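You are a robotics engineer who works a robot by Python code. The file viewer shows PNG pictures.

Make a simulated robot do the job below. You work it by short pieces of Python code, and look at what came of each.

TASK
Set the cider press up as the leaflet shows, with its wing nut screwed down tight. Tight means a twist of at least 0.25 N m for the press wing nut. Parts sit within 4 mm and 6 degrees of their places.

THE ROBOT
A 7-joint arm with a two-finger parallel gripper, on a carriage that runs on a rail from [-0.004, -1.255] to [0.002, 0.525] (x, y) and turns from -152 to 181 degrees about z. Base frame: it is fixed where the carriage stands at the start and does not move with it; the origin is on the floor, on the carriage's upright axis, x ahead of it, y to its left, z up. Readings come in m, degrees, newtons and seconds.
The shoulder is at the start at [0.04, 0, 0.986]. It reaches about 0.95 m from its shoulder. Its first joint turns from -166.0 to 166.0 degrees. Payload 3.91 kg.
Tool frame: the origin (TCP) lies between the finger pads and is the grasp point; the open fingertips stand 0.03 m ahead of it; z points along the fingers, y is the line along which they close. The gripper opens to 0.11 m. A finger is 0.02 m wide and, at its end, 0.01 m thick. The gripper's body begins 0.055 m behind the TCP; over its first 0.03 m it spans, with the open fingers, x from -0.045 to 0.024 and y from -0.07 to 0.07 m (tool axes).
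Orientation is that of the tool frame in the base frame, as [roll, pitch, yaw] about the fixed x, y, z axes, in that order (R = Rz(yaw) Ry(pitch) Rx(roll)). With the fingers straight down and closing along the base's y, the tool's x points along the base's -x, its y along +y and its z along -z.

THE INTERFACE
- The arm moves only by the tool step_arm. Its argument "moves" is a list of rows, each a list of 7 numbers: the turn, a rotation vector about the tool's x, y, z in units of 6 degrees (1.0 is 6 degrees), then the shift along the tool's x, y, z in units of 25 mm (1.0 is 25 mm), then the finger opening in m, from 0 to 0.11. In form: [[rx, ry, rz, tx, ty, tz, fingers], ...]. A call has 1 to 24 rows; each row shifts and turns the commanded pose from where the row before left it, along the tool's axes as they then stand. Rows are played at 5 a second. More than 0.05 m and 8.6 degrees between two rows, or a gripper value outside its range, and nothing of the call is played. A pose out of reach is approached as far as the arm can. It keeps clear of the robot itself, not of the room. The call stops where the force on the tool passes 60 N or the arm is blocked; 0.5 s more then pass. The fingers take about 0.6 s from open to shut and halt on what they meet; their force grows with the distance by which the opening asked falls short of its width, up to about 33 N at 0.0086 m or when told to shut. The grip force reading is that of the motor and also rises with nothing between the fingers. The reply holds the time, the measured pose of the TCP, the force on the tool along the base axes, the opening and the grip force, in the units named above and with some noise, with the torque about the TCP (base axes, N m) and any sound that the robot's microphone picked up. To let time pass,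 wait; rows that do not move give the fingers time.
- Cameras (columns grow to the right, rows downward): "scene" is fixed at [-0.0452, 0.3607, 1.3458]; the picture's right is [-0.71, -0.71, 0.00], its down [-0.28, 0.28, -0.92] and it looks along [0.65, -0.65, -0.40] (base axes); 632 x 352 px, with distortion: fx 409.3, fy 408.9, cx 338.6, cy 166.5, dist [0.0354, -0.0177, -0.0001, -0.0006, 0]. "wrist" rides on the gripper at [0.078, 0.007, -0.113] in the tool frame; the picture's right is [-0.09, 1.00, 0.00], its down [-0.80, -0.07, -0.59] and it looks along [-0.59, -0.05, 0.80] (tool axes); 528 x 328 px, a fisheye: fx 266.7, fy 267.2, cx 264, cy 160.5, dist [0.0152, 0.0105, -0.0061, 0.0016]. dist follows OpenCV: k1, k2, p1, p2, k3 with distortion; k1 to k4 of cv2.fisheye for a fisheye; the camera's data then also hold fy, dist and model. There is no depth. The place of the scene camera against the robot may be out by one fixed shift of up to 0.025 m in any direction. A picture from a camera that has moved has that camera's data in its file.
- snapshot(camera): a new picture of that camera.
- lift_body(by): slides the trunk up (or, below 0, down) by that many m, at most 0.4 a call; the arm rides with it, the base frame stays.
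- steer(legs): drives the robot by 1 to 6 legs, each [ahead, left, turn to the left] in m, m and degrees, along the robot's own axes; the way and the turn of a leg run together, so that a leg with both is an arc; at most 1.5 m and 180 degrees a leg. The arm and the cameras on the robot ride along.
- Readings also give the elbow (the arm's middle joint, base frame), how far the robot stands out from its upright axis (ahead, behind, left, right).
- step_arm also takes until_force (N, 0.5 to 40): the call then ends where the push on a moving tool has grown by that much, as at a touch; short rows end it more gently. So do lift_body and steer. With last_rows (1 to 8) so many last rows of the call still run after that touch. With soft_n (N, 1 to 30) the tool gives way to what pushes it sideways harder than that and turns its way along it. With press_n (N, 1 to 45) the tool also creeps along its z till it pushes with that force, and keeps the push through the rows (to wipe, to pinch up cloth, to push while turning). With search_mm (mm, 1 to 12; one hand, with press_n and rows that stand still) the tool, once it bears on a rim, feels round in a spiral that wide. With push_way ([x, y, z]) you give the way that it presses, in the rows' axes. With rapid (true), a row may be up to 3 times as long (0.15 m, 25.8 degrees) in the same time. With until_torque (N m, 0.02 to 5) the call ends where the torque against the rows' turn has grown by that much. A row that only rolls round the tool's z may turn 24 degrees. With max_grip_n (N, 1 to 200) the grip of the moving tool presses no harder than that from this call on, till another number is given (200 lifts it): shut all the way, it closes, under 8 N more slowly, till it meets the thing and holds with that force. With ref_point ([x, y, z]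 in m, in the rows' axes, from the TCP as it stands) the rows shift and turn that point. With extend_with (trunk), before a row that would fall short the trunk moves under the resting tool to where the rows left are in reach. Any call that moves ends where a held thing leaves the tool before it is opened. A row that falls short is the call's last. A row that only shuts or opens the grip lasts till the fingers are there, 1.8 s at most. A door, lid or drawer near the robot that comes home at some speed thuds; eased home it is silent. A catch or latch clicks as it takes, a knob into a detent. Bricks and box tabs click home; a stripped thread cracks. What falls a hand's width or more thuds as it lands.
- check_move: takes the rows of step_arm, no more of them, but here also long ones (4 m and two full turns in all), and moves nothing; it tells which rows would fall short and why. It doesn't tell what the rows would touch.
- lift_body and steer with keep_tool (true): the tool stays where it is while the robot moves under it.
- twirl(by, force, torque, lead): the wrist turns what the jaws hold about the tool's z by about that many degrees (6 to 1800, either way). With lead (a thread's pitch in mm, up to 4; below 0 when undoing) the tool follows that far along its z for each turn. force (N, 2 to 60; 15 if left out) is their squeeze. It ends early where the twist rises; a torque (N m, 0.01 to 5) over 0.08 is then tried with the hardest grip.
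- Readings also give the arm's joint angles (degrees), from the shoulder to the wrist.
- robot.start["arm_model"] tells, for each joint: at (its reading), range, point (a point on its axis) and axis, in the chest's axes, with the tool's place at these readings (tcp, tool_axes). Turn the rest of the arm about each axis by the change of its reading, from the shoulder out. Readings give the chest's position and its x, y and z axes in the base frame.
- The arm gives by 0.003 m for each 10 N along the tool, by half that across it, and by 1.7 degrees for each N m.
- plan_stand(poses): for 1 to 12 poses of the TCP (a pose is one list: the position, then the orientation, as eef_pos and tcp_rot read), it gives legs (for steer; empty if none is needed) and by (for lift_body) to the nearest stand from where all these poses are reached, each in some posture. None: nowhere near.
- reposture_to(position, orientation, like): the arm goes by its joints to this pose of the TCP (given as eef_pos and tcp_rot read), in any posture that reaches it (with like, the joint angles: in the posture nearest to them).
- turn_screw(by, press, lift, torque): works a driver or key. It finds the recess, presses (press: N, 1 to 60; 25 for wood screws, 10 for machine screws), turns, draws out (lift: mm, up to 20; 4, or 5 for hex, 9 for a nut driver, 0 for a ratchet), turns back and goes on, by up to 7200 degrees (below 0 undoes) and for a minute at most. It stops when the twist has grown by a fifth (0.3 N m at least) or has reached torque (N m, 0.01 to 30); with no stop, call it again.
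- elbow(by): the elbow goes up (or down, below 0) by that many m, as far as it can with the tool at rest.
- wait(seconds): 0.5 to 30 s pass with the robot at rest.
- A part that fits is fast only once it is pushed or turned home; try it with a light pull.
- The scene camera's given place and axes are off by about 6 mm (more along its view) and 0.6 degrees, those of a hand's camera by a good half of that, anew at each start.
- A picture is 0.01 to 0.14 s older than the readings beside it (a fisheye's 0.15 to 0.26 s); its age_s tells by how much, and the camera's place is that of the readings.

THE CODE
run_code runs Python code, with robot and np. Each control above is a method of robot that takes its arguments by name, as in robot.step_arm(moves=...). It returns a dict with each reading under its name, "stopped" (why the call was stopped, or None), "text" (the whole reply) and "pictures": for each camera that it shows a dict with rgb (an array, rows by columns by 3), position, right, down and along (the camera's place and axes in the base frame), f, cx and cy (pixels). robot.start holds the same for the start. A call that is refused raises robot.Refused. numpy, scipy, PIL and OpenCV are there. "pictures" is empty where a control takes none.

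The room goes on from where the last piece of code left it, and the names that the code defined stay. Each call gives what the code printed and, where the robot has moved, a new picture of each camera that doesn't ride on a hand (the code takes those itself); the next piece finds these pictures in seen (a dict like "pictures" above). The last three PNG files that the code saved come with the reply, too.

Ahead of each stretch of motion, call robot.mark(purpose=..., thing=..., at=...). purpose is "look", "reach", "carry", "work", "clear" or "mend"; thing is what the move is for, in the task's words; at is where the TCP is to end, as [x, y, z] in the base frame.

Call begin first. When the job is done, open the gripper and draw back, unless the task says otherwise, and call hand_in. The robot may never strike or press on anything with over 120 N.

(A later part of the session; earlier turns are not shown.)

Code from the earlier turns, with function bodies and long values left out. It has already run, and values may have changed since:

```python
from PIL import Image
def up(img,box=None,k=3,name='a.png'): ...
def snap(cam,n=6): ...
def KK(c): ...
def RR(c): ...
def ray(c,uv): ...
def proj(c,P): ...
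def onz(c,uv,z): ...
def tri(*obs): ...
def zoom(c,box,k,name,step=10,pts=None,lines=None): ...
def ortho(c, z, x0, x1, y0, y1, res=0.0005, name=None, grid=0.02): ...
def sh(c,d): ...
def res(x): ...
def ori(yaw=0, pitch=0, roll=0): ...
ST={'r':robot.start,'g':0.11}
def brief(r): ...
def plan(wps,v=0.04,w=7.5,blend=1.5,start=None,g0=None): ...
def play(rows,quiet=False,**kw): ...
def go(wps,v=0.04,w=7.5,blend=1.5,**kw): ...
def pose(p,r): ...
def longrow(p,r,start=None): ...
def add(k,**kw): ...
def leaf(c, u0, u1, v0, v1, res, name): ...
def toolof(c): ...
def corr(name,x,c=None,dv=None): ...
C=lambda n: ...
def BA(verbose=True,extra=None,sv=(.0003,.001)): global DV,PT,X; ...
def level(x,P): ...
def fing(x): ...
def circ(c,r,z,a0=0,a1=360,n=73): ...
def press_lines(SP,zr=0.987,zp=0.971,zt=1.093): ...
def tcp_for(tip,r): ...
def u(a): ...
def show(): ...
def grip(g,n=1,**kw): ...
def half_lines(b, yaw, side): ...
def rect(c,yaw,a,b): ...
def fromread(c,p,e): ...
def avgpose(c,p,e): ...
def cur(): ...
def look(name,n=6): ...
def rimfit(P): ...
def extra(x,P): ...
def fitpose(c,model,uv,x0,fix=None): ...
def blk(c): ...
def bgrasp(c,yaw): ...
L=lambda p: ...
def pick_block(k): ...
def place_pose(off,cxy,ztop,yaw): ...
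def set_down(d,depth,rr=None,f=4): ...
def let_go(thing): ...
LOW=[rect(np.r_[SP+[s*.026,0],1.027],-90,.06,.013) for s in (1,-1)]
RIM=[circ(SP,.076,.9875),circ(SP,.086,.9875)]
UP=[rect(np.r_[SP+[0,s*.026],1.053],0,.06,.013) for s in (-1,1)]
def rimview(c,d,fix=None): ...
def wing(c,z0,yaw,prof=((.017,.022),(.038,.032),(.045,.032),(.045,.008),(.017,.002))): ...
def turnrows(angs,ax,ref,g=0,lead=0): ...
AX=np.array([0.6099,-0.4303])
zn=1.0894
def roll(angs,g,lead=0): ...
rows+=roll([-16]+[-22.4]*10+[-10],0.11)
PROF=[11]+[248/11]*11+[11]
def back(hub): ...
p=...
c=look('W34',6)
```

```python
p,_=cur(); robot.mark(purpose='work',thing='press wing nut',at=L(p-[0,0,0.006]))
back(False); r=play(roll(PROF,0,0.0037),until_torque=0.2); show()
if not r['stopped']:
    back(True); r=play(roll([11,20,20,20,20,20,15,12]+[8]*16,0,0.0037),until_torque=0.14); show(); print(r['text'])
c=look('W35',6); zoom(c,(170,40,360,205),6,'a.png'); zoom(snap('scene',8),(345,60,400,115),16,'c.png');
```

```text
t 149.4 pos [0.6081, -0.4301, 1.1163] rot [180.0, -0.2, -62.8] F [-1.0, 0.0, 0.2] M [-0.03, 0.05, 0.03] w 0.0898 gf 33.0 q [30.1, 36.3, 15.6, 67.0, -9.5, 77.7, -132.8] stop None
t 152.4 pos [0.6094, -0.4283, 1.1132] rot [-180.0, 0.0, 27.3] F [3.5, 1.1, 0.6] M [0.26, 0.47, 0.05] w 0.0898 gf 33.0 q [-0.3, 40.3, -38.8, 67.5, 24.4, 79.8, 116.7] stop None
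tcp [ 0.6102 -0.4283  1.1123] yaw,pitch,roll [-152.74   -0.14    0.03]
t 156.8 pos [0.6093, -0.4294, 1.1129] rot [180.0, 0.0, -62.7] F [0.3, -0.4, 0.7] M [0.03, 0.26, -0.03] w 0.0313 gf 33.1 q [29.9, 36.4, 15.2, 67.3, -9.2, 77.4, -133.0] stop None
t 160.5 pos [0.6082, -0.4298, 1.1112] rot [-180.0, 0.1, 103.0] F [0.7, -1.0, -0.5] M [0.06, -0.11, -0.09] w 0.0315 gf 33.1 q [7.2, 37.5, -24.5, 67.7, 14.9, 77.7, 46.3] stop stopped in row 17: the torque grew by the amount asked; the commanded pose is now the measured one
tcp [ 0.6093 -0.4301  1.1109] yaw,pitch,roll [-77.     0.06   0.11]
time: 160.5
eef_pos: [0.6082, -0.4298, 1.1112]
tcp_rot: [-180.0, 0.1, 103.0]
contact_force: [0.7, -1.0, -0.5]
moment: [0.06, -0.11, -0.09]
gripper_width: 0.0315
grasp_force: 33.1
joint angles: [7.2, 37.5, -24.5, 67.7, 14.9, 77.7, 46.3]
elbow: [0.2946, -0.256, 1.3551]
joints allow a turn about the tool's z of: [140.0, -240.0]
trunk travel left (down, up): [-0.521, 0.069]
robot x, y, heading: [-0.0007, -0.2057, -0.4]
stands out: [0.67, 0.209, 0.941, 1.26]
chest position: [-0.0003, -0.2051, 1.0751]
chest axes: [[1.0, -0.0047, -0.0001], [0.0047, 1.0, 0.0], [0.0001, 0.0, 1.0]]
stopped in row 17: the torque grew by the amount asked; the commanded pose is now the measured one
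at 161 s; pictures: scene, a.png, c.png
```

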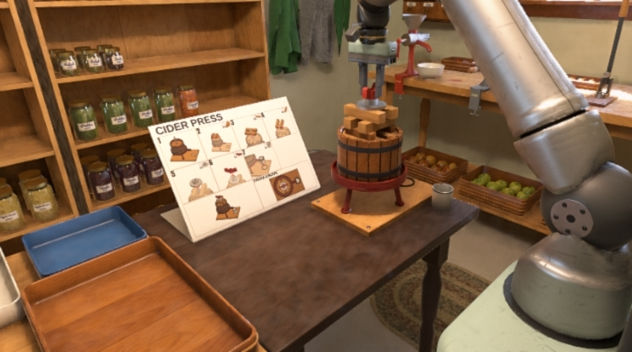

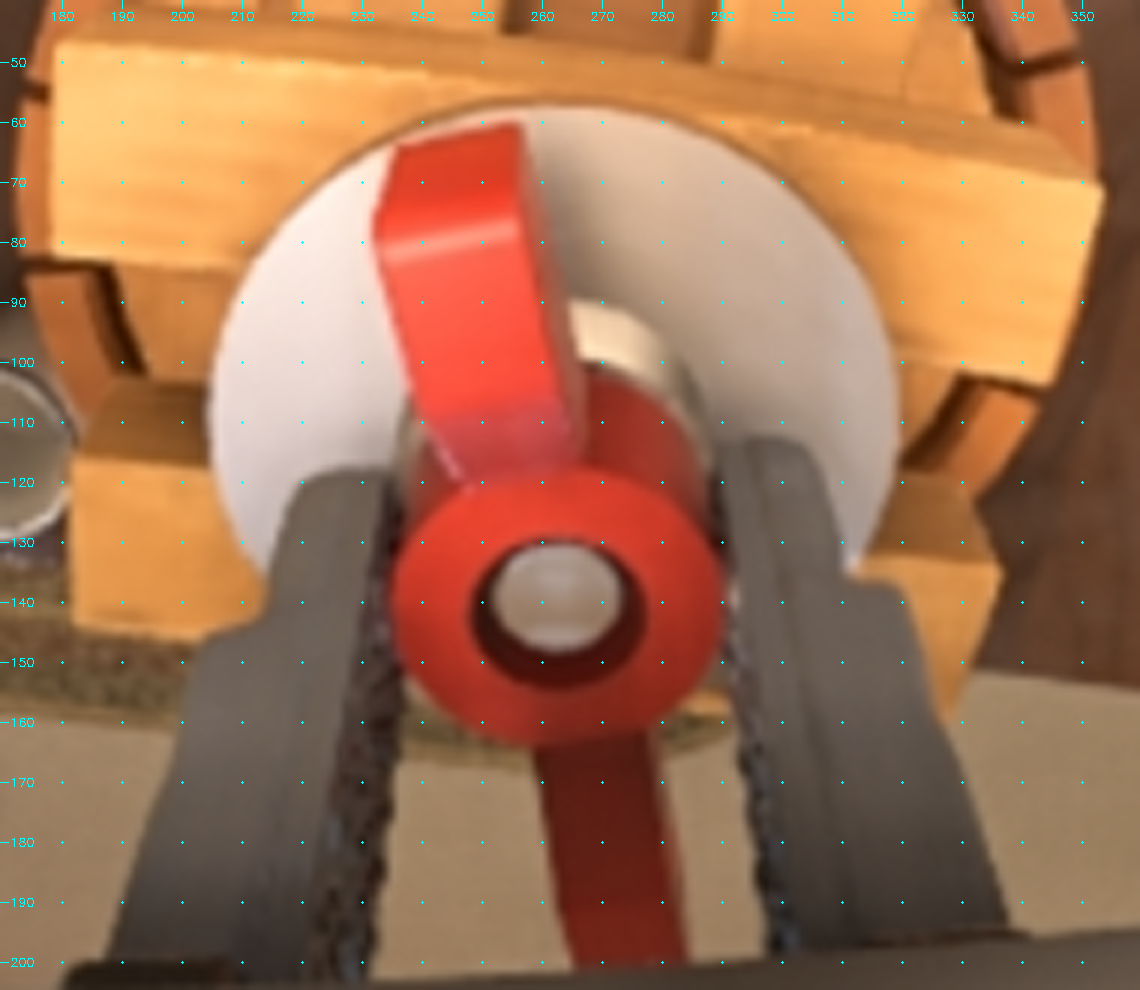

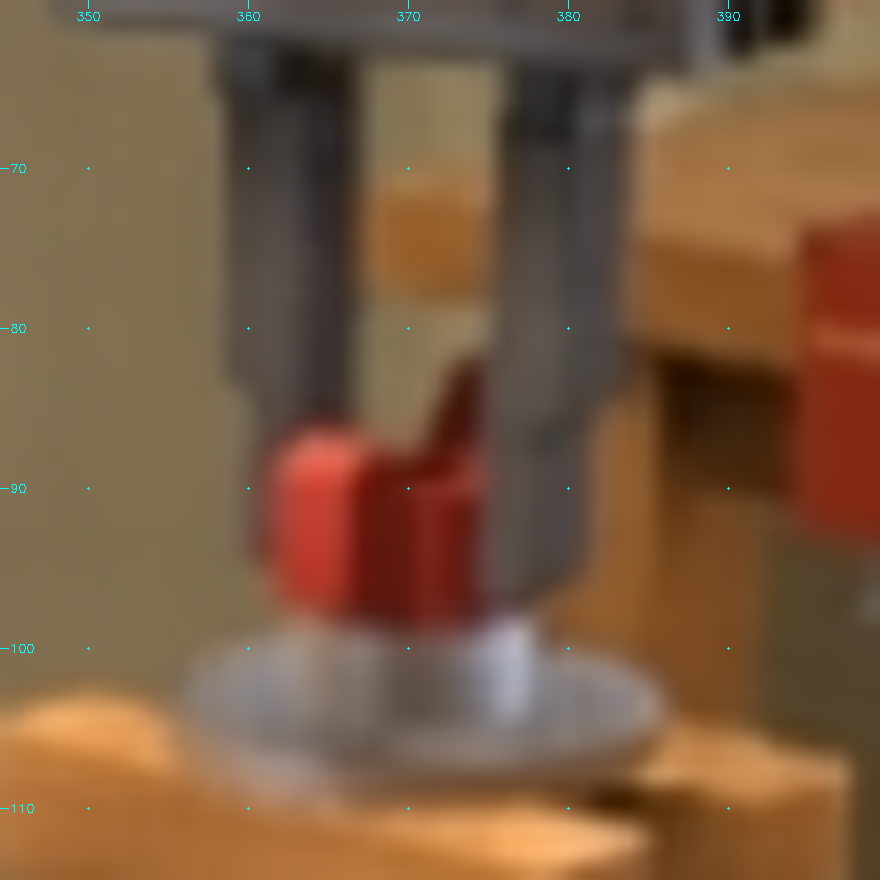

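```python
p,_=cur(); robot.mark(purpose='work',thing='press wing nut',at=L(p))
for i in range(12):
    r=play(roll([0.7],0)); 
    if r['moment'][2]>0.38 or r['stopped']: break
r=robot.wait(seconds=0.6); ST['r']=r; print(r['text'])
c=look('W36',6); zoom(c,(170,40,360,205),6,'a.png');
```

```text
t 161.0 pos [0.6081, -0.4298, 1.1112] rot [-180.0, 0.1, 102.9] F [2.4, -1.0, 0.0] M [0.05, -0.04, 0.13] w 0.0315 gf 33.5 q [7.1, 37.5, -24.6, 67.8, 14.9, 77.6, 46.6] stop None
t 161.4 pos [0.6081, -0.4297, 1.1112] rot [179.9, 0.2, 102.4] F [1.0, -3.4, 0.6] M [-0.01, -0.03, 0.15] w 0.0315 gf 33.5 q [7.0, 37.5, -24.7, 67.9, 14.9, 77.5, 47.0] stop None
t 161.9 pos [0.6081, -0.4295, 1.1112] rot [-180.0, 0.4, 101.6] F [1.2, -3.3, -0.5] M [-0.03, 0.0, 0.18] w 0.0315 gf 32.8 q [6.8, 37.4, -24.9, 68.0, 14.9, 77.4, 47.8] stop None
t 162.3 pos [0.6081, -0.4295, 1.1112] rot [-179.8, 0.1, 100.9] F [1.0, -3.5, -0.1] M [-0.08, -0.12, 0.15] w 0.0311 gf 32.9 q [6.8, 37.6, -25.0, 67.6, 15.1, 77.8, 48.5] stop None
t 162.7 pos [0.6081, -0.4295, 1.1112] rot [-179.9, 0.1, 100.5] F [-0.7, -1.2, 0.1] M [-0.01, 0.0, 0.17] w 0.0311 gf 32.3 q [6.8, 37.7, -25.0, 67.6, 15.2, 77.9, 48.8] stop None
t 163.1 pos [0.608, -0.4293, 1.1112] rot [-180.0, 0.2, 99.8] F [2.5, -1.8, 0.2] M [-0.01, -0.01, 0.11] w 0.0311 gf 33.2 q [6.7, 37.6, -25.2, 67.8, 15.2, 77.7, 49.6] stop None
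t 163.4 pos [0.6075, -0.4293, 1.1107] rot [-179.9, 0.3, 99.0] F [-0.9, -0.5, -1.1] M [-0.02, -0.06, 0.17] w 0.031 gf 33.5 q [6.6, 37.6, -25.3, 67.8, 15.4, 77.7, 50.2] stop None
t 163.7 pos [0.6075, -0.4292, 1.1107] rot [180.0, 0.1, 98.2] F [-1.5, 0.1, 0.8] M [0.01, 0.0, 0.14] w 0.031 gf 33.5 q [6.5, 37.6, -25.5, 67.8, 15.4, 77.8, 50.9] stop None
t 164.1 pos [0.6075, -0.4291, 1.1107] rot [-180.0, 0.2, 97.6] F [-0.5, 0.3, 0.0] M [0.0, -0.03, 0.12] w 0.0306 gf 33.4 q [6.4, 37.6, -25.6, 67.8, 15.6, 77.8, 51.6] stop None
t 164.5 pos [0.6075, -0.4291, 1.1107] rot [-180.0, 0.2, 96.6] F [0.6, -0.1, 2.5] M [0.02, 0.02, 0.12] w 0.0309 gf 33.0 q [6.3, 37.7, -25.8, 67.8, 15.6, 77.7, 52.4] stop None
t 164.9 pos [0.6075, -0.4291, 1.1107] rot [180.0, 0.3, 96.0] F [-0.2, 0.1, 0.6] M [-0.01, -0.01, 0.1] w 0.0308 gf 32.7 q [6.3, 37.7, -25.9, 67.8, 15.7, 77.8, 52.9] stop None
t 165.4 pos [0.6075, -0.4291, 1.1107] rot [180.0, 0.2, 95.3] F [0.4, 0.0, 1.1] M [-0.02, 0.01, 0.08] w 0.0308 gf 33.1 q [6.2, 37.7, -26.1, 67.8, 15.8, 77.8, 53.7] stop None
time: 166.0
eef_pos: [0.6075, -0.4291, 1.1107]
tcp_rot: [180.0, 0.2, 95.2]
contact_force: [0.6, 0.0, 0.6]
mean force: [0.11, 0.18, -0.24]
moment: [-0.06, 0.2, 0.02]
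gripper_width: 0.0308
grasp_force: 33.6
joint angles: [6.2, 37.7, -26.1, 67.8, 15.8, 77.8, 53.8]
elbow: [0.2942, -0.2522, 1.3557]
trunk travel left (down, up): [-0.521, 0.069]
robot x, y, heading: [-0.0007, -0.2056, -0.4]
stands out: [0.668, 0.209, 0.941, 1.26]
chest position: [-0.0004, -0.205, 1.0751]
chest axes: [[1.0, -0.0046, 0.0], [0.0046, 1.0, 0.0], [0.0, 0.0, 1.0]]
at 166 s; pictures: scene, a.png
```

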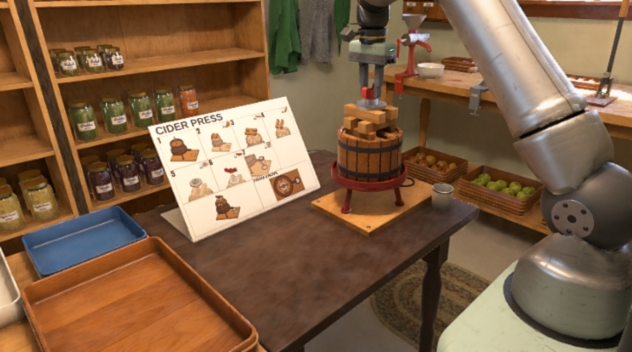

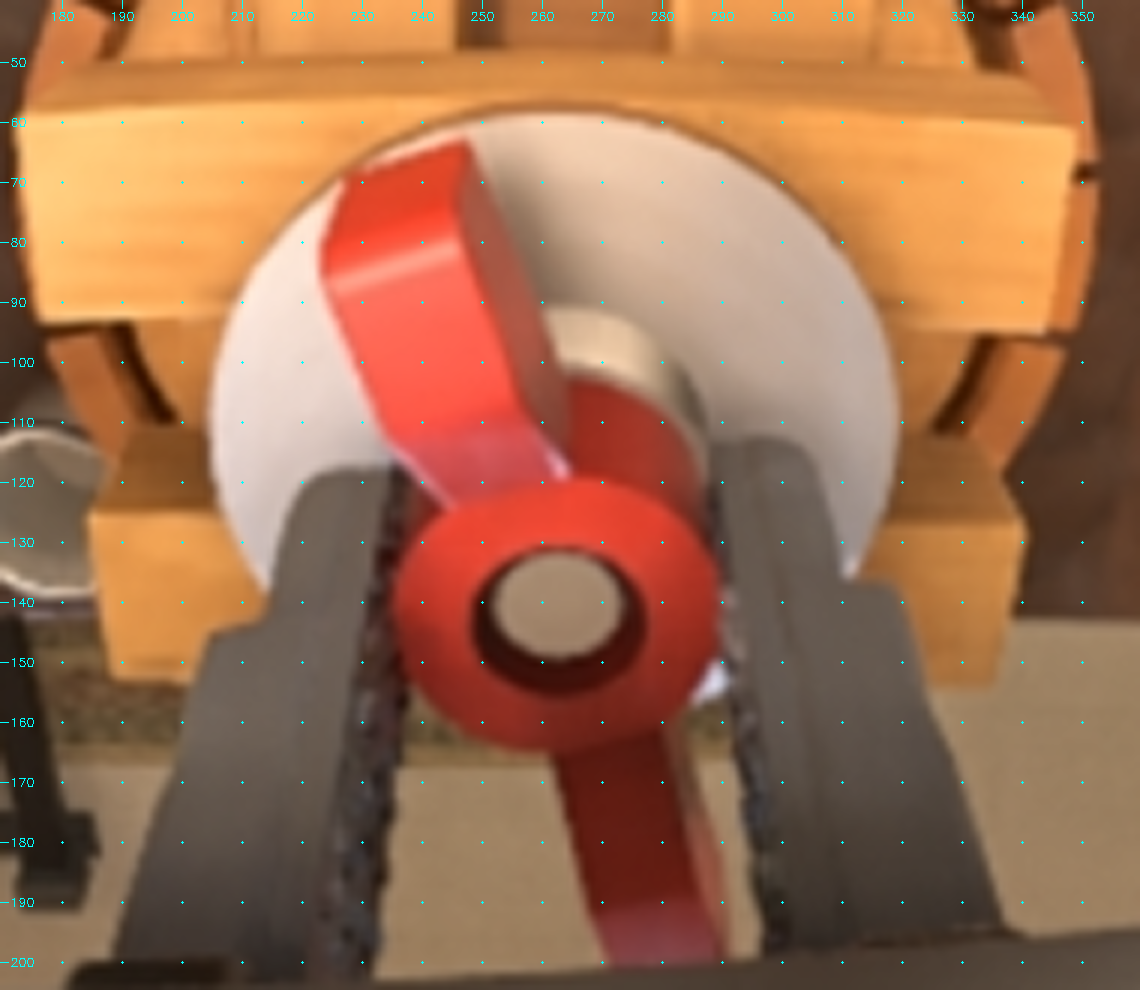

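```python
def wingyaw(c,a,b,h):
    q=onz(c,[a,b],1.0745+.008).mean(0); o=onz(c,h,1.0965)[0]; d=o-q; return np.degrees(np.arctan2(d[1],d[0]))
w35=wingyaw(C('W35'),(235.3,64),(256.5,59.8),(262.7,142)); w36=wingyaw(C('W36'),(227,70),(247.5,62.5),(262.7,143.2)); print(w35,w36,'slip',w36+84.8)
left=38-(w36+84.8); a=left-4
r=play(roll([a*k for k in (.12,.22,.22,.22,.14,.08)],0))
r=play(roll([0.8]*12,0),until_torque=0.4); print(r['text'])
c=look('W37',6); zoom(c,(170,40,360,205),6,'a.png');
```

```text
-69.76148730235079 -70.95461746179086 slip 13.845382538209137
t 167.4 pos [0.6076, -0.4291, 1.1106] rot [180.0, 0.1, 76.0] F [0.7, -0.6, 1.3] M [0.02, 0.04, 0.56] w 0.0293 gf 32.9 q [4.2, 38.4, -29.8, 67.8, 18.3, 78.3, 71.4] stop None
t 170.3 pos [0.6076, -0.4291, 1.1106] rot [179.9, 0.1, 66.6] F [4.9, -0.6, 0.0] M [-0.01, 0.0, 0.59] w 0.0303 gf 32.8 q [3.2, 38.6, -31.7, 68.0, 19.5, 78.4, 80.2] stop None
time: 170.3
eef_pos: [0.6076, -0.4291, 1.1106]
tcp_rot: [179.9, 0.1, 66.6]
contact_force: [4.9, -0.6, 0.0]
moment: [-0.01, 0.0, 0.59]
gripper_width: 0.0303
grasp_force: 32.8
joint angles: [3.2, 38.6, -31.7, 68.0, 19.5, 78.4, 80.2]
elbow: [0.3, -0.2423, 1.3547]
joints allow a turn about the tool's z of: [100.0, -280.0]
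trunk travel left (down, up): [-0.521, 0.069]
robot x, y, heading: [-0.0007, -0.2057, -0.4]
stands out: [0.671, 0.209, 0.941, 1.26]
chest position: [-0.0, -0.2051, 1.0751]
chest axes: [[1.0, -0.0045, -0.0004], [0.0045, 1.0, 0.0], [0.0004, 0.0, 1.0]]
at 170 s; pictures: scene, a.png
```

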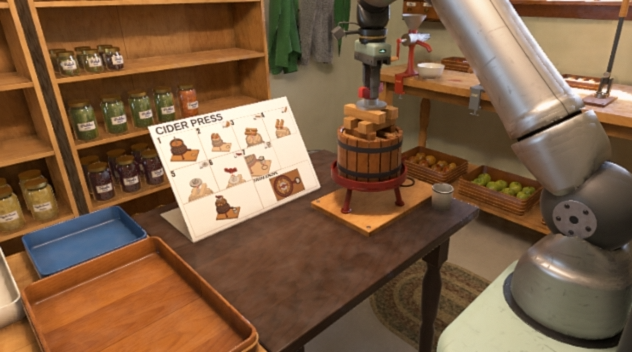

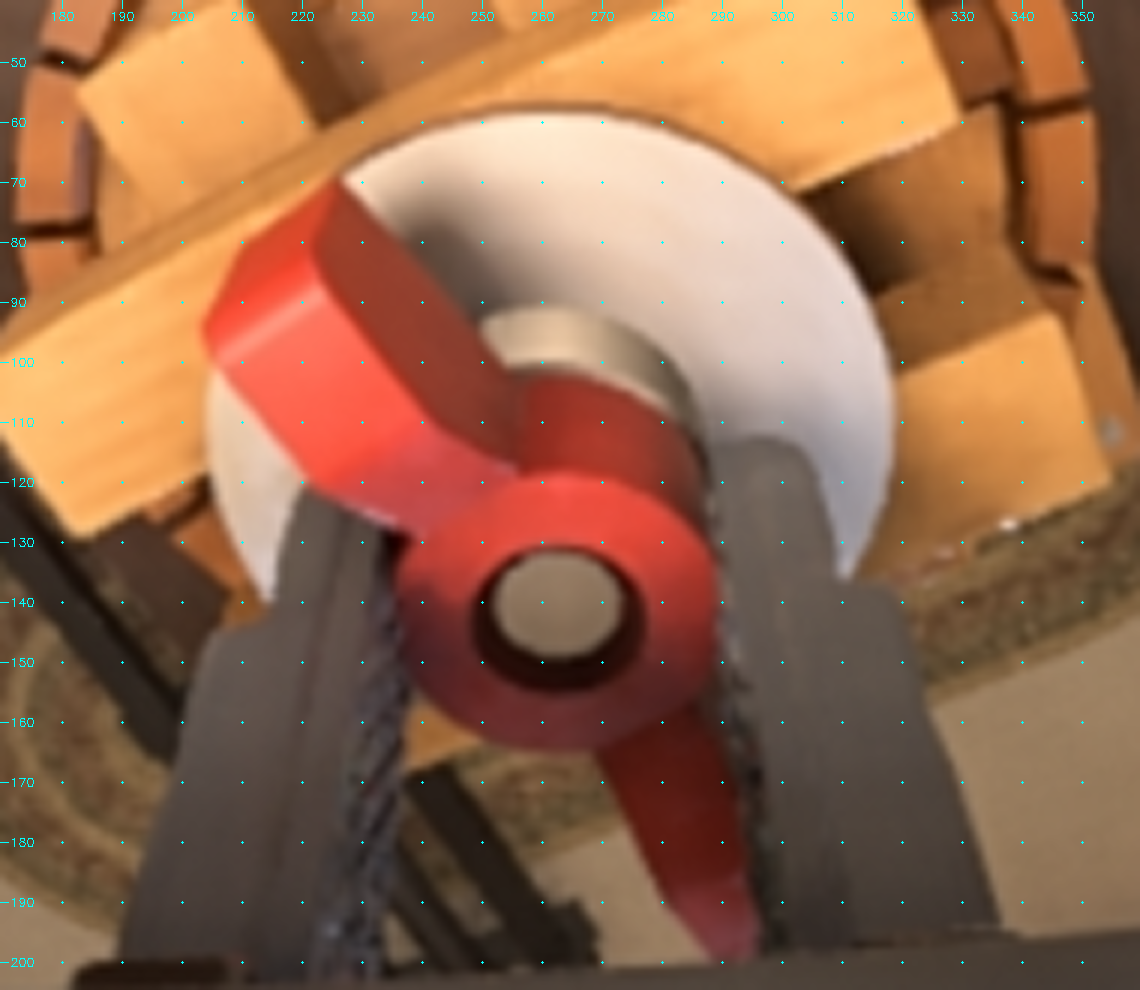

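```python
print(wingyaw(C('W37'),(209,84),(225.3,68.5),(262.7,143)))
zoom(C('W37'),(140,0,400,205),5,'a.png',lines=RIM+UP+LOW)
ortho(C('W25'),0.7765,0.55,0.73,-0.68,-0.52,0.0002,'b.png',grid=.01)
print('cup',tri((C('S'),(442.3,187.8)),(C('W0'),(177.5,112)),(C('W36'),(178,125))))
a=ortho(C('W0'),0.82,0.41,0.51,-0.625,-0.525,0.0002,grid=.01); b=ortho(C('W36'),0.82,0.41,0.51,-0.625,-0.525,0.0002,grid=.01); d=ortho(C('S'),0.82,0.41,0.51,-0.625,-0.525,0.0002,grid=.01)
e=[ortho(C(n),0.7765,0.56,0.66,-0.65,-0.55,0.0002,grid=.01)[:500,:500] for n in ('W9','W24','W21')]
Image.fromarray(np.vstack([np.hstack([a[:500,:500],b[:500,:500],d[:500,:500]]),np.hstack(e)])).save('c.png')
print('spout near corner',tri((C('W9'),(82,67)),(C('W21'),(115.5,43)),(C('W0'),(183,180))))
print('spout far corner',tri((C('W9'),(91.5,78.5)),(C('W21'),(122.5,55.5)),(C('W19'),(156,47)),(C('W24'),(161,65))))
```

```text
-82.6439371469074
cup (array([ 0.4578, -0.5732,  0.8208]), [0.0006, 0.0011, 0.0009])
spout near corner (array([ 0.5972, -0.5842,  0.8764]), [0.0001, 0.0001, 0.0001])
spout far corner (array([ 0.6197, -0.5857,  0.8732]), [0.0004, 0.0003, 0.0003, 0.0002])
at 170 s; pictures: a.png, b.png, c.png
```

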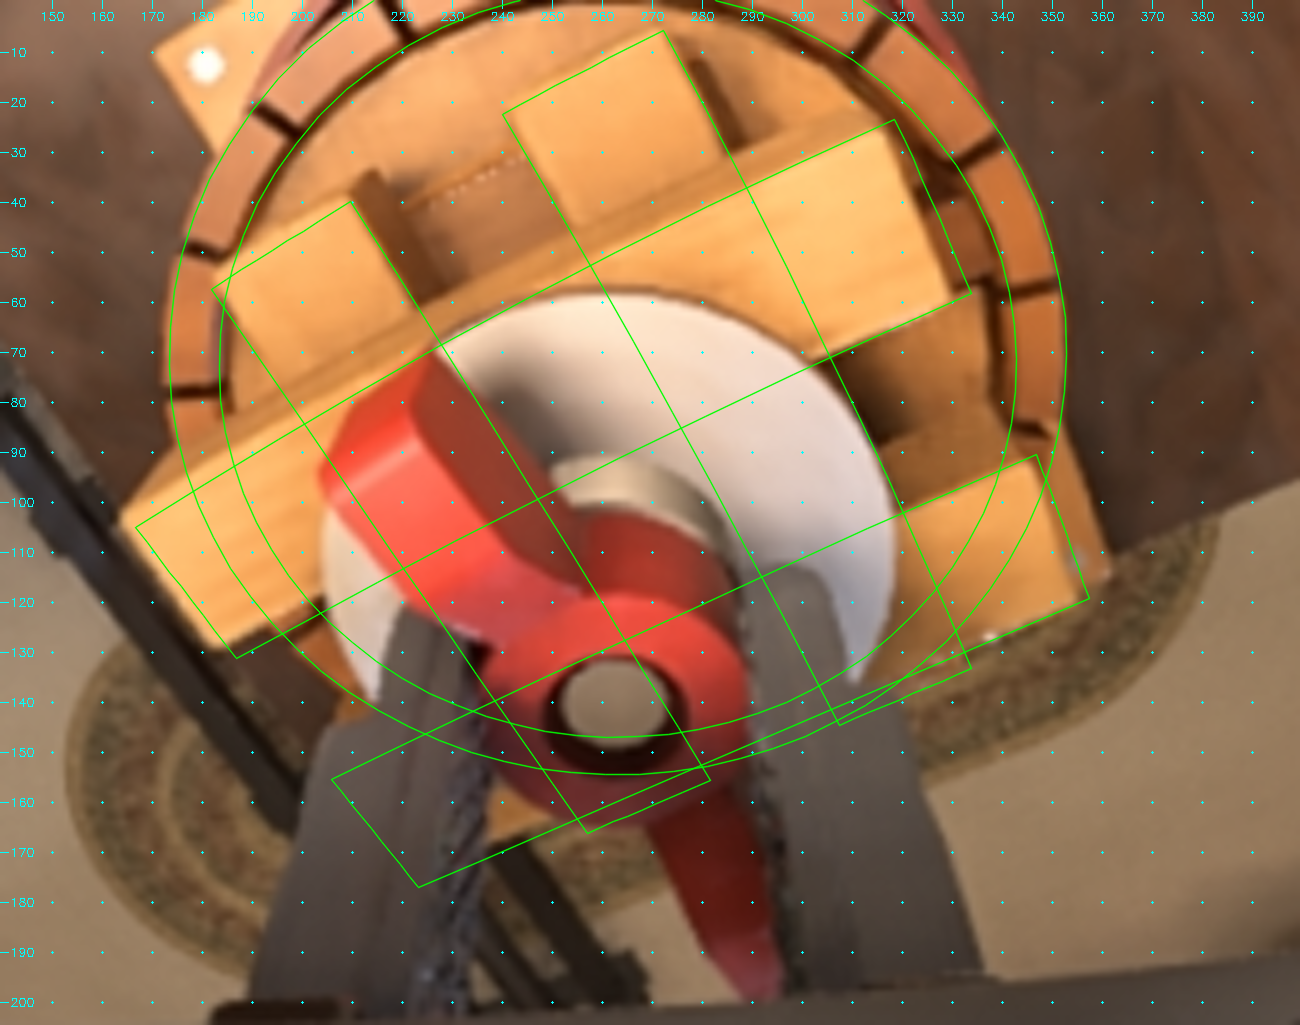

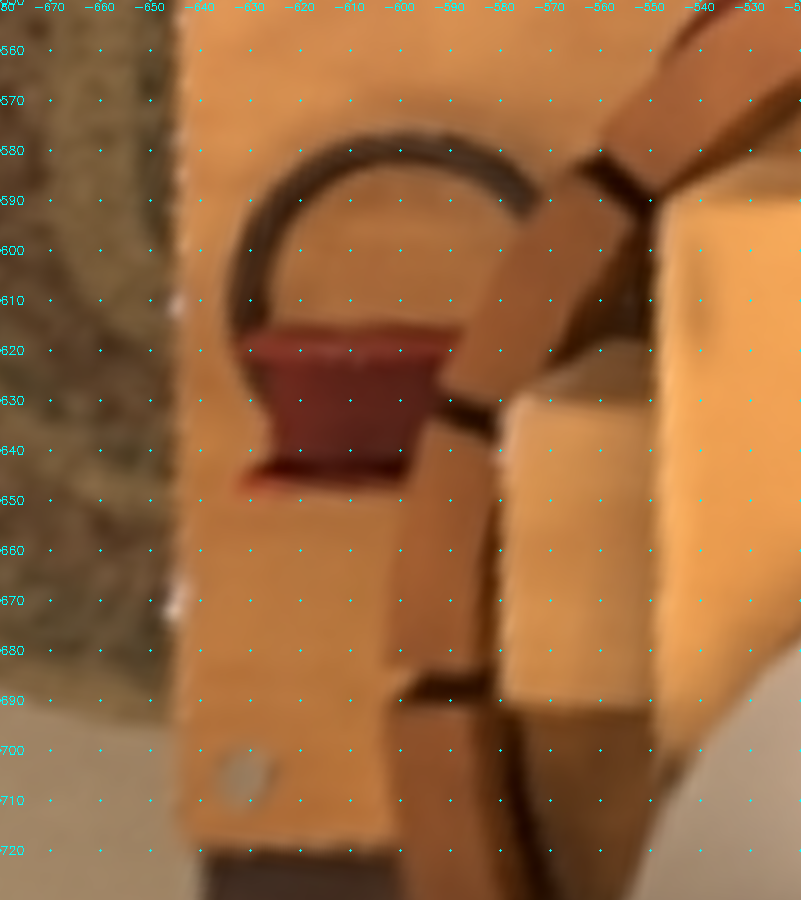

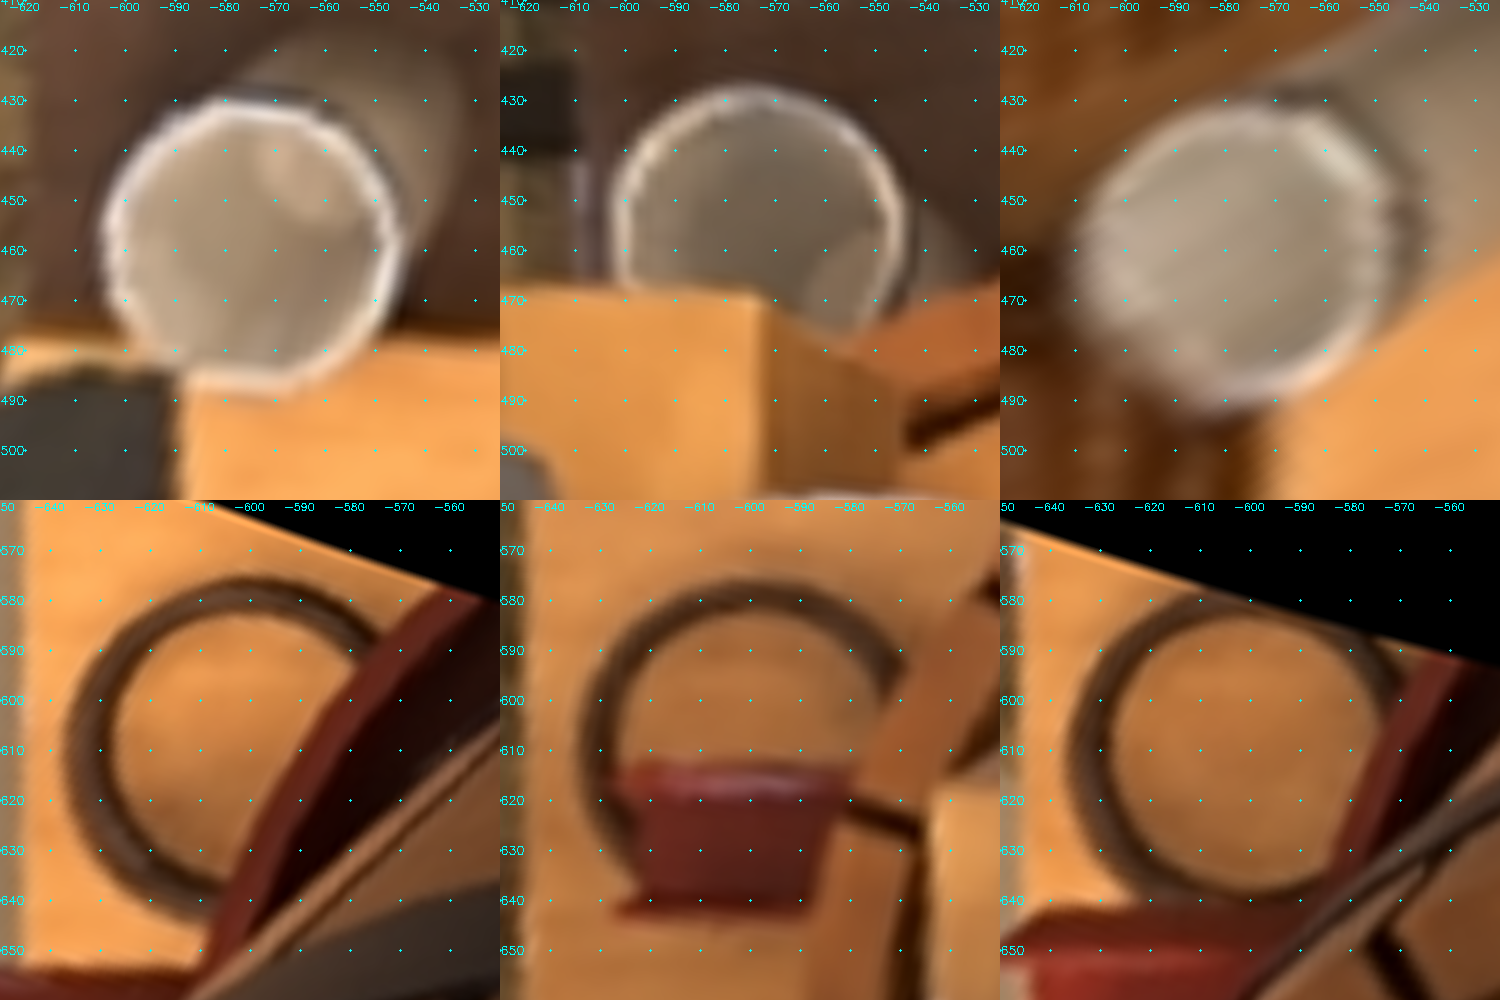

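```python
p,rr=cur(); robot.mark(purpose='clear',thing='press wing nut',at=L(p+[0,0,0.05]))
grip(0.046); go([(p+[0,0,0.05],ori(-113.5),0.06)],v=0.02)
c=look('W38',6); zoom(c,(150,0,390,190),5,'b.png',lines=RIM+UP)
CU=np.array([0.458,-0.5735])
robot.mark(purpose='reach',thing='cup',at=L(np.r_[CU,0.828]))
r=robot.steer(legs=[[0,-0.16,0]]); ST['r']=r; brief(r); assert not r['stopped']
rows,_=plan([((0.52,-0.585,1.11),ori(-10),0.075),((*CU,0.96),ori(90),0.085),((*CU,0.88),ori(90),0.085)],v=0.033,w=18)
for q in rows: q[0]=q[1]=0
r=play(rows); show(); print(r['elbow'],r['robot x, y, heading'])
c=look('W39',8); zoom(c,(0,20,380,210),4,'a.png',lines=[circ(CU,.03,.8205),circ((.6095,-.5995),.033,.7765)]); ortho(c,0.8205,0.41,0.51,-0.625,-0.525,0.00015,'c.png',grid=.01);
```

```text
t 171.3 pos [0.6076, -0.4292, 1.1106] rot [179.9, 0.1, 66.6] F [0.0, -0.6, -0.2] M [-0.02, -0.01, 0.01] w 0.0464 gf 0.0 q [3.2, 38.7, -31.6, 67.8, 19.5, 78.4, 80.3] stop None
t 172.7 pos [0.6074, -0.4286, 1.1609] rot [179.7, 0.1, 65.3] F [0.4, -0.4, 0.3] M [-0.02, -0.01, 0.0] w 0.0581 gf 0.1 q [4.1, 37.7, -32.2, 61.3, 19.0, 85.6, 82.5] stop None
t 174.3 pos [0.6055, -0.591, 1.16] rot [179.9, 0.1, 65.1] F [0.4, -0.9, -0.5] M [-0.01, 0.03, -0.01] w 0.0581 gf 0.1 q [4.1, 37.8, -32.2, 61.3, 19.0, 85.6, 82.5] stop None
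Traceback (most recent call last):
  File "code60", line 10, in <module>
    r=play(rows); show(); print(r['elbow'],r['robot x, y, heading'])
  File "code5", line 27, in play
    r=robot.step_arm(moves=rows[i:i+24],**kw); ST['r']=r; ST['g']=rows[min(i+23,len(rows)-1)][6]
Refused: row 2 steps farther than a row can; nothing moved
at 174 s; pictures: scene, b.png
```

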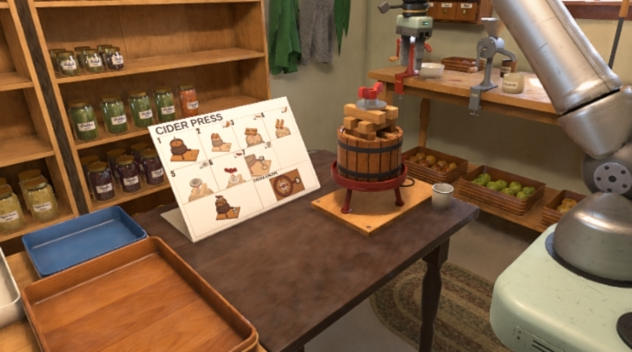

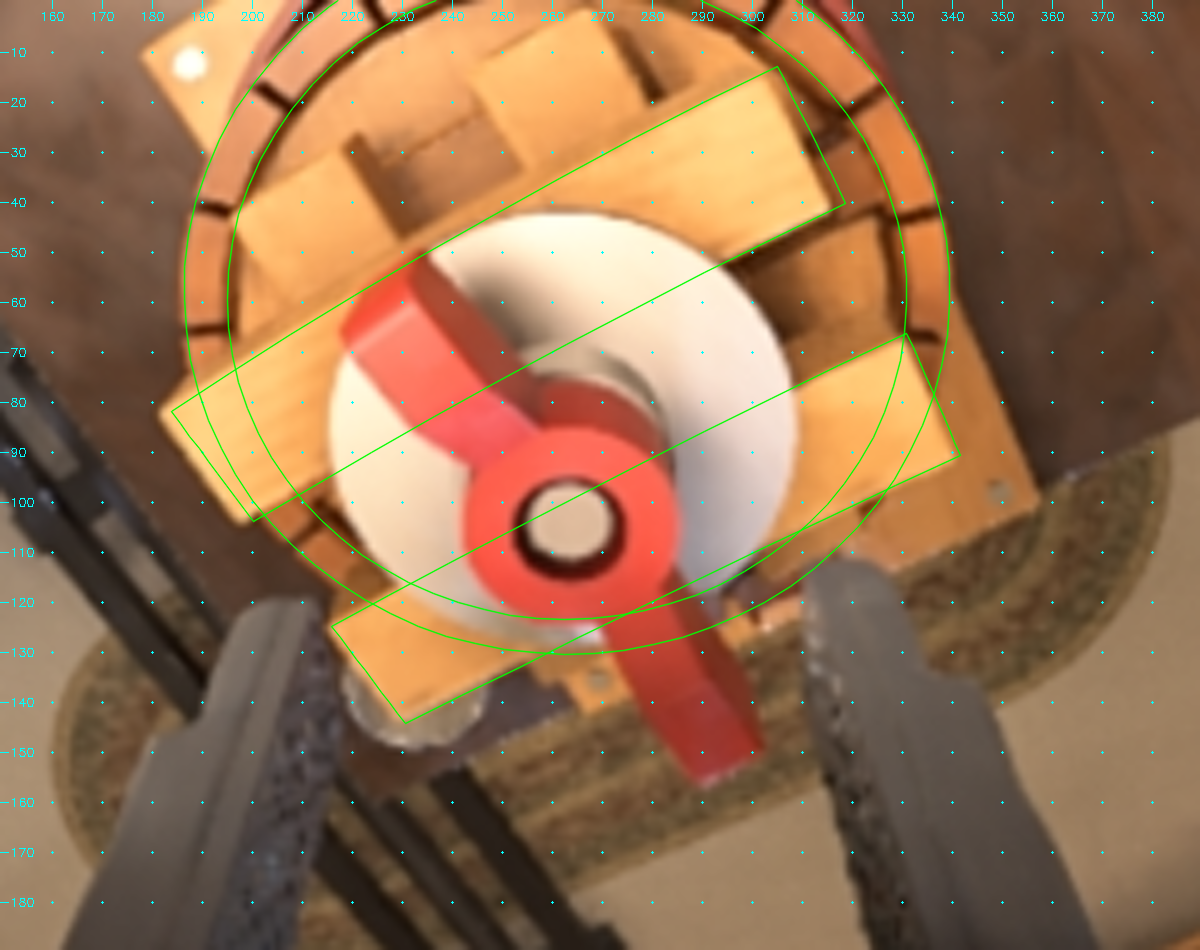

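```python
rows,_=plan([((*CU,1.12),ori(-76),0.075)],v=0.036,w=8.2,blend=1)
ks=np.array([.6,1,1,1,1,1,1,1,.9,.5]); ks/=ks.sum(); ka=np.array([.7,1,1,1,1,1,1,.7,.3,0]); ka/=ka.sum()
rows+=[[0,0,float(-166*a/6),0,0,float(0.24*k/.025),0.085] for k,a in zip(ks,ka)]
try: r=play(rows)
except robot.Refused as e:
    print(e); r=go([((0.52,-0.585,1.10),ori(-10),0.075),((*CU,0.93),ori(72),0.085),((*CU,0.88),ori(90),0.085)],w=8.5,blend=1)
show(); print(r['elbow'],r['robot x, y, heading'])
c=look('W39',8); zoom(c,(0,20,380,210),4,'a.png',lines=[circ(CU,.03,.8205),circ((.6095,-.5995),.033,.7765)]); ortho(c,0.8205,0.41,0.51,-0.625,-0.525,0.00015,'c.png',grid=.01); ortho(c,0.7765,0.48,0.73,-0.66,-0.53,0.0003,'b.png',grid=.01);
```

```text
row 7 steps farther than a row can; nothing moved
t 180.4 pos [0.4568, -0.5735, 0.8803] rot [180.0, 0.4, -89.7] F [0.1, 0.3, 0.5] M [0.0, 0.03, -0.01] w 0.0838 gf 0.1 q [32.9, 34.3, 8.6, 113.8, -8.6, 32.7, -109.1] stop None
tcp [ 0.4578 -0.5735  0.8802] yaw,pitch,roll [90.3   0.3   0.05]
[0.2474, -0.5, 1.3686] [-0.0023, -0.3669, -0.4]
at 180 s; pictures: scene, a.png, c.png, b.png
```

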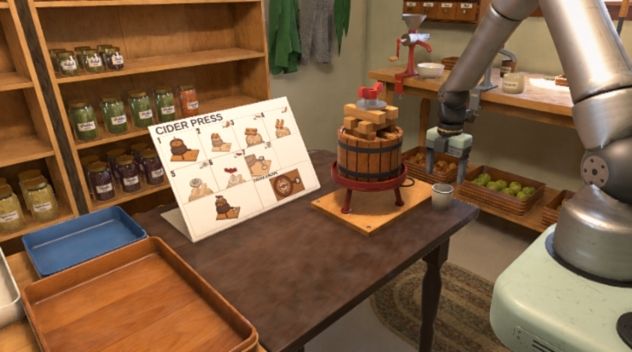

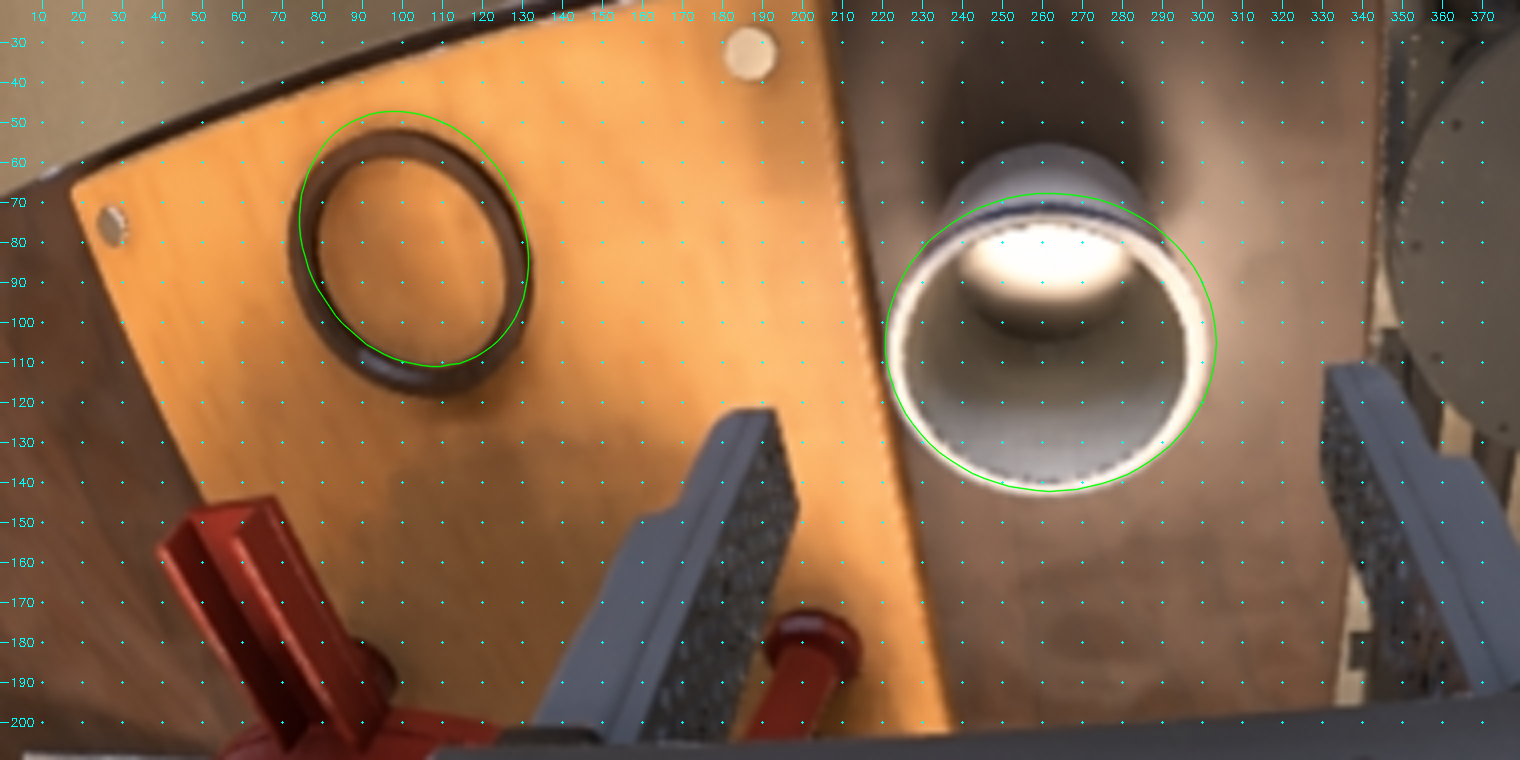

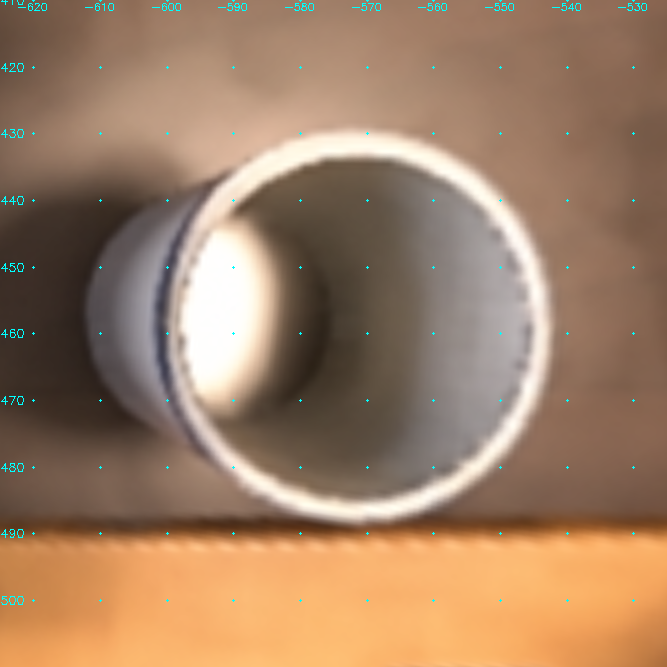

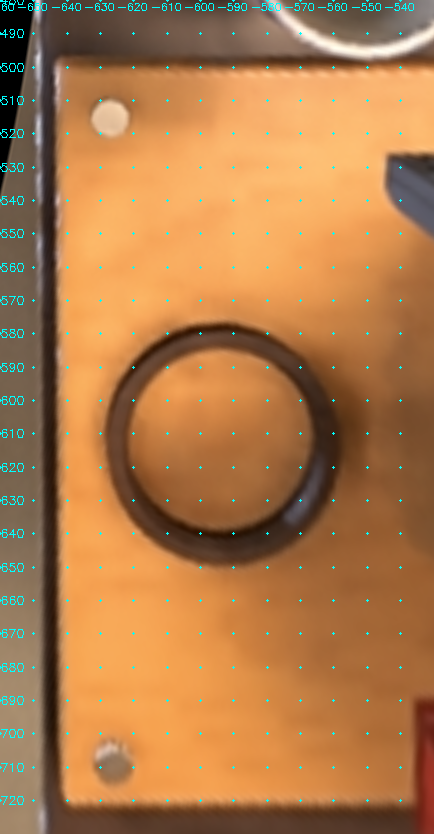

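```python
c=C('W39'); d=ray(c,(68,143.5))[0]; sb=c['position']+d*(0.598-c['position'][0])/d[0]; print('spout underside',sb); assert sb[2]>0.853
CU=np.array([0.4587,-0.5714]); RG=np.array([0.6105,-0.595])
go([((*CU,0.8285),ori(90),0.075)],v=0.016); r=grip(0,max_grip_n=16); GC=show(); assert 0.05<r['gripper_width']<0.062
c=look('W40',6); zoom(c,(180,60,350,205),5,'b.png',lines=[circ(GC[0],.029,.8205)])
z=GC[0][2]+0.0255
robot.mark(purpose='carry',thing='cup',at=L(np.r_[RG,GC[0][2]+0.016]))
go([((GC[0][0],GC[0][1]-0.004,z),ori(90),0,0.013),((0.53,-0.617,z),None,0,0.025),((RG[0],-0.617,z),None,0,0.022),((*RG,z),None,0,0.012)]); p,rr=show(); print(ST['r']['elbow'])
c=look('W41',8); zoom(c,(180,40,350,205),7,'a.png',lines=[circ(RG,.0335,.776),circ(p,.029,p[2]-GC[0][2]+.8205)]); zoom(snap('scene',8),(370,120,450,200),12,'c.png');
```

```text
spout underside [ 0.598  -0.5825  0.8608]
t 181.7 pos [0.4577, -0.5726, 0.83] rot [-179.7, 0.0, -90.2] F [-0.5, 0.7, -0.4] M [0.0, -0.03, 0.02] w 0.0758 gf 0.0 q [31.3, 40.5, 7.0, 113.8, -10.2, 26.1, -107.0] stop None
t 182.9 pos [0.4582, -0.5723, 0.8301] rot [179.9, -0.4, -90.2] F [0.2, 0.5, -0.7] M [-0.01, -0.02, 0.01] w 0.0568 gf 15.3 q [30.8, 40.5, 6.6, 113.7, -10.4, 26.3, -106.5] stop None
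tcp [ 0.4588 -0.5728  0.8297] yaw,pitch,roll [89.78 -0.38  0.11]
t 186.0 pos [0.6109, -0.5933, 0.8554] rot [-179.7, 0.1, -90.2] F [0.0, -0.5, -0.5] M [0.0, 0.02, -0.02] w 0.0568 gf 14.8 q [26.1, 52.8, 7.7, 80.3, -8.2, 47.3, -106.0] stop None
tcp [ 0.6115 -0.5944  0.8555] yaw,pitch,roll [89.73  0.08 -0.32]
[0.3311, -0.5082, 1.2759]
at 186 s; pictures: scene, b.png, a.png, c.png
```

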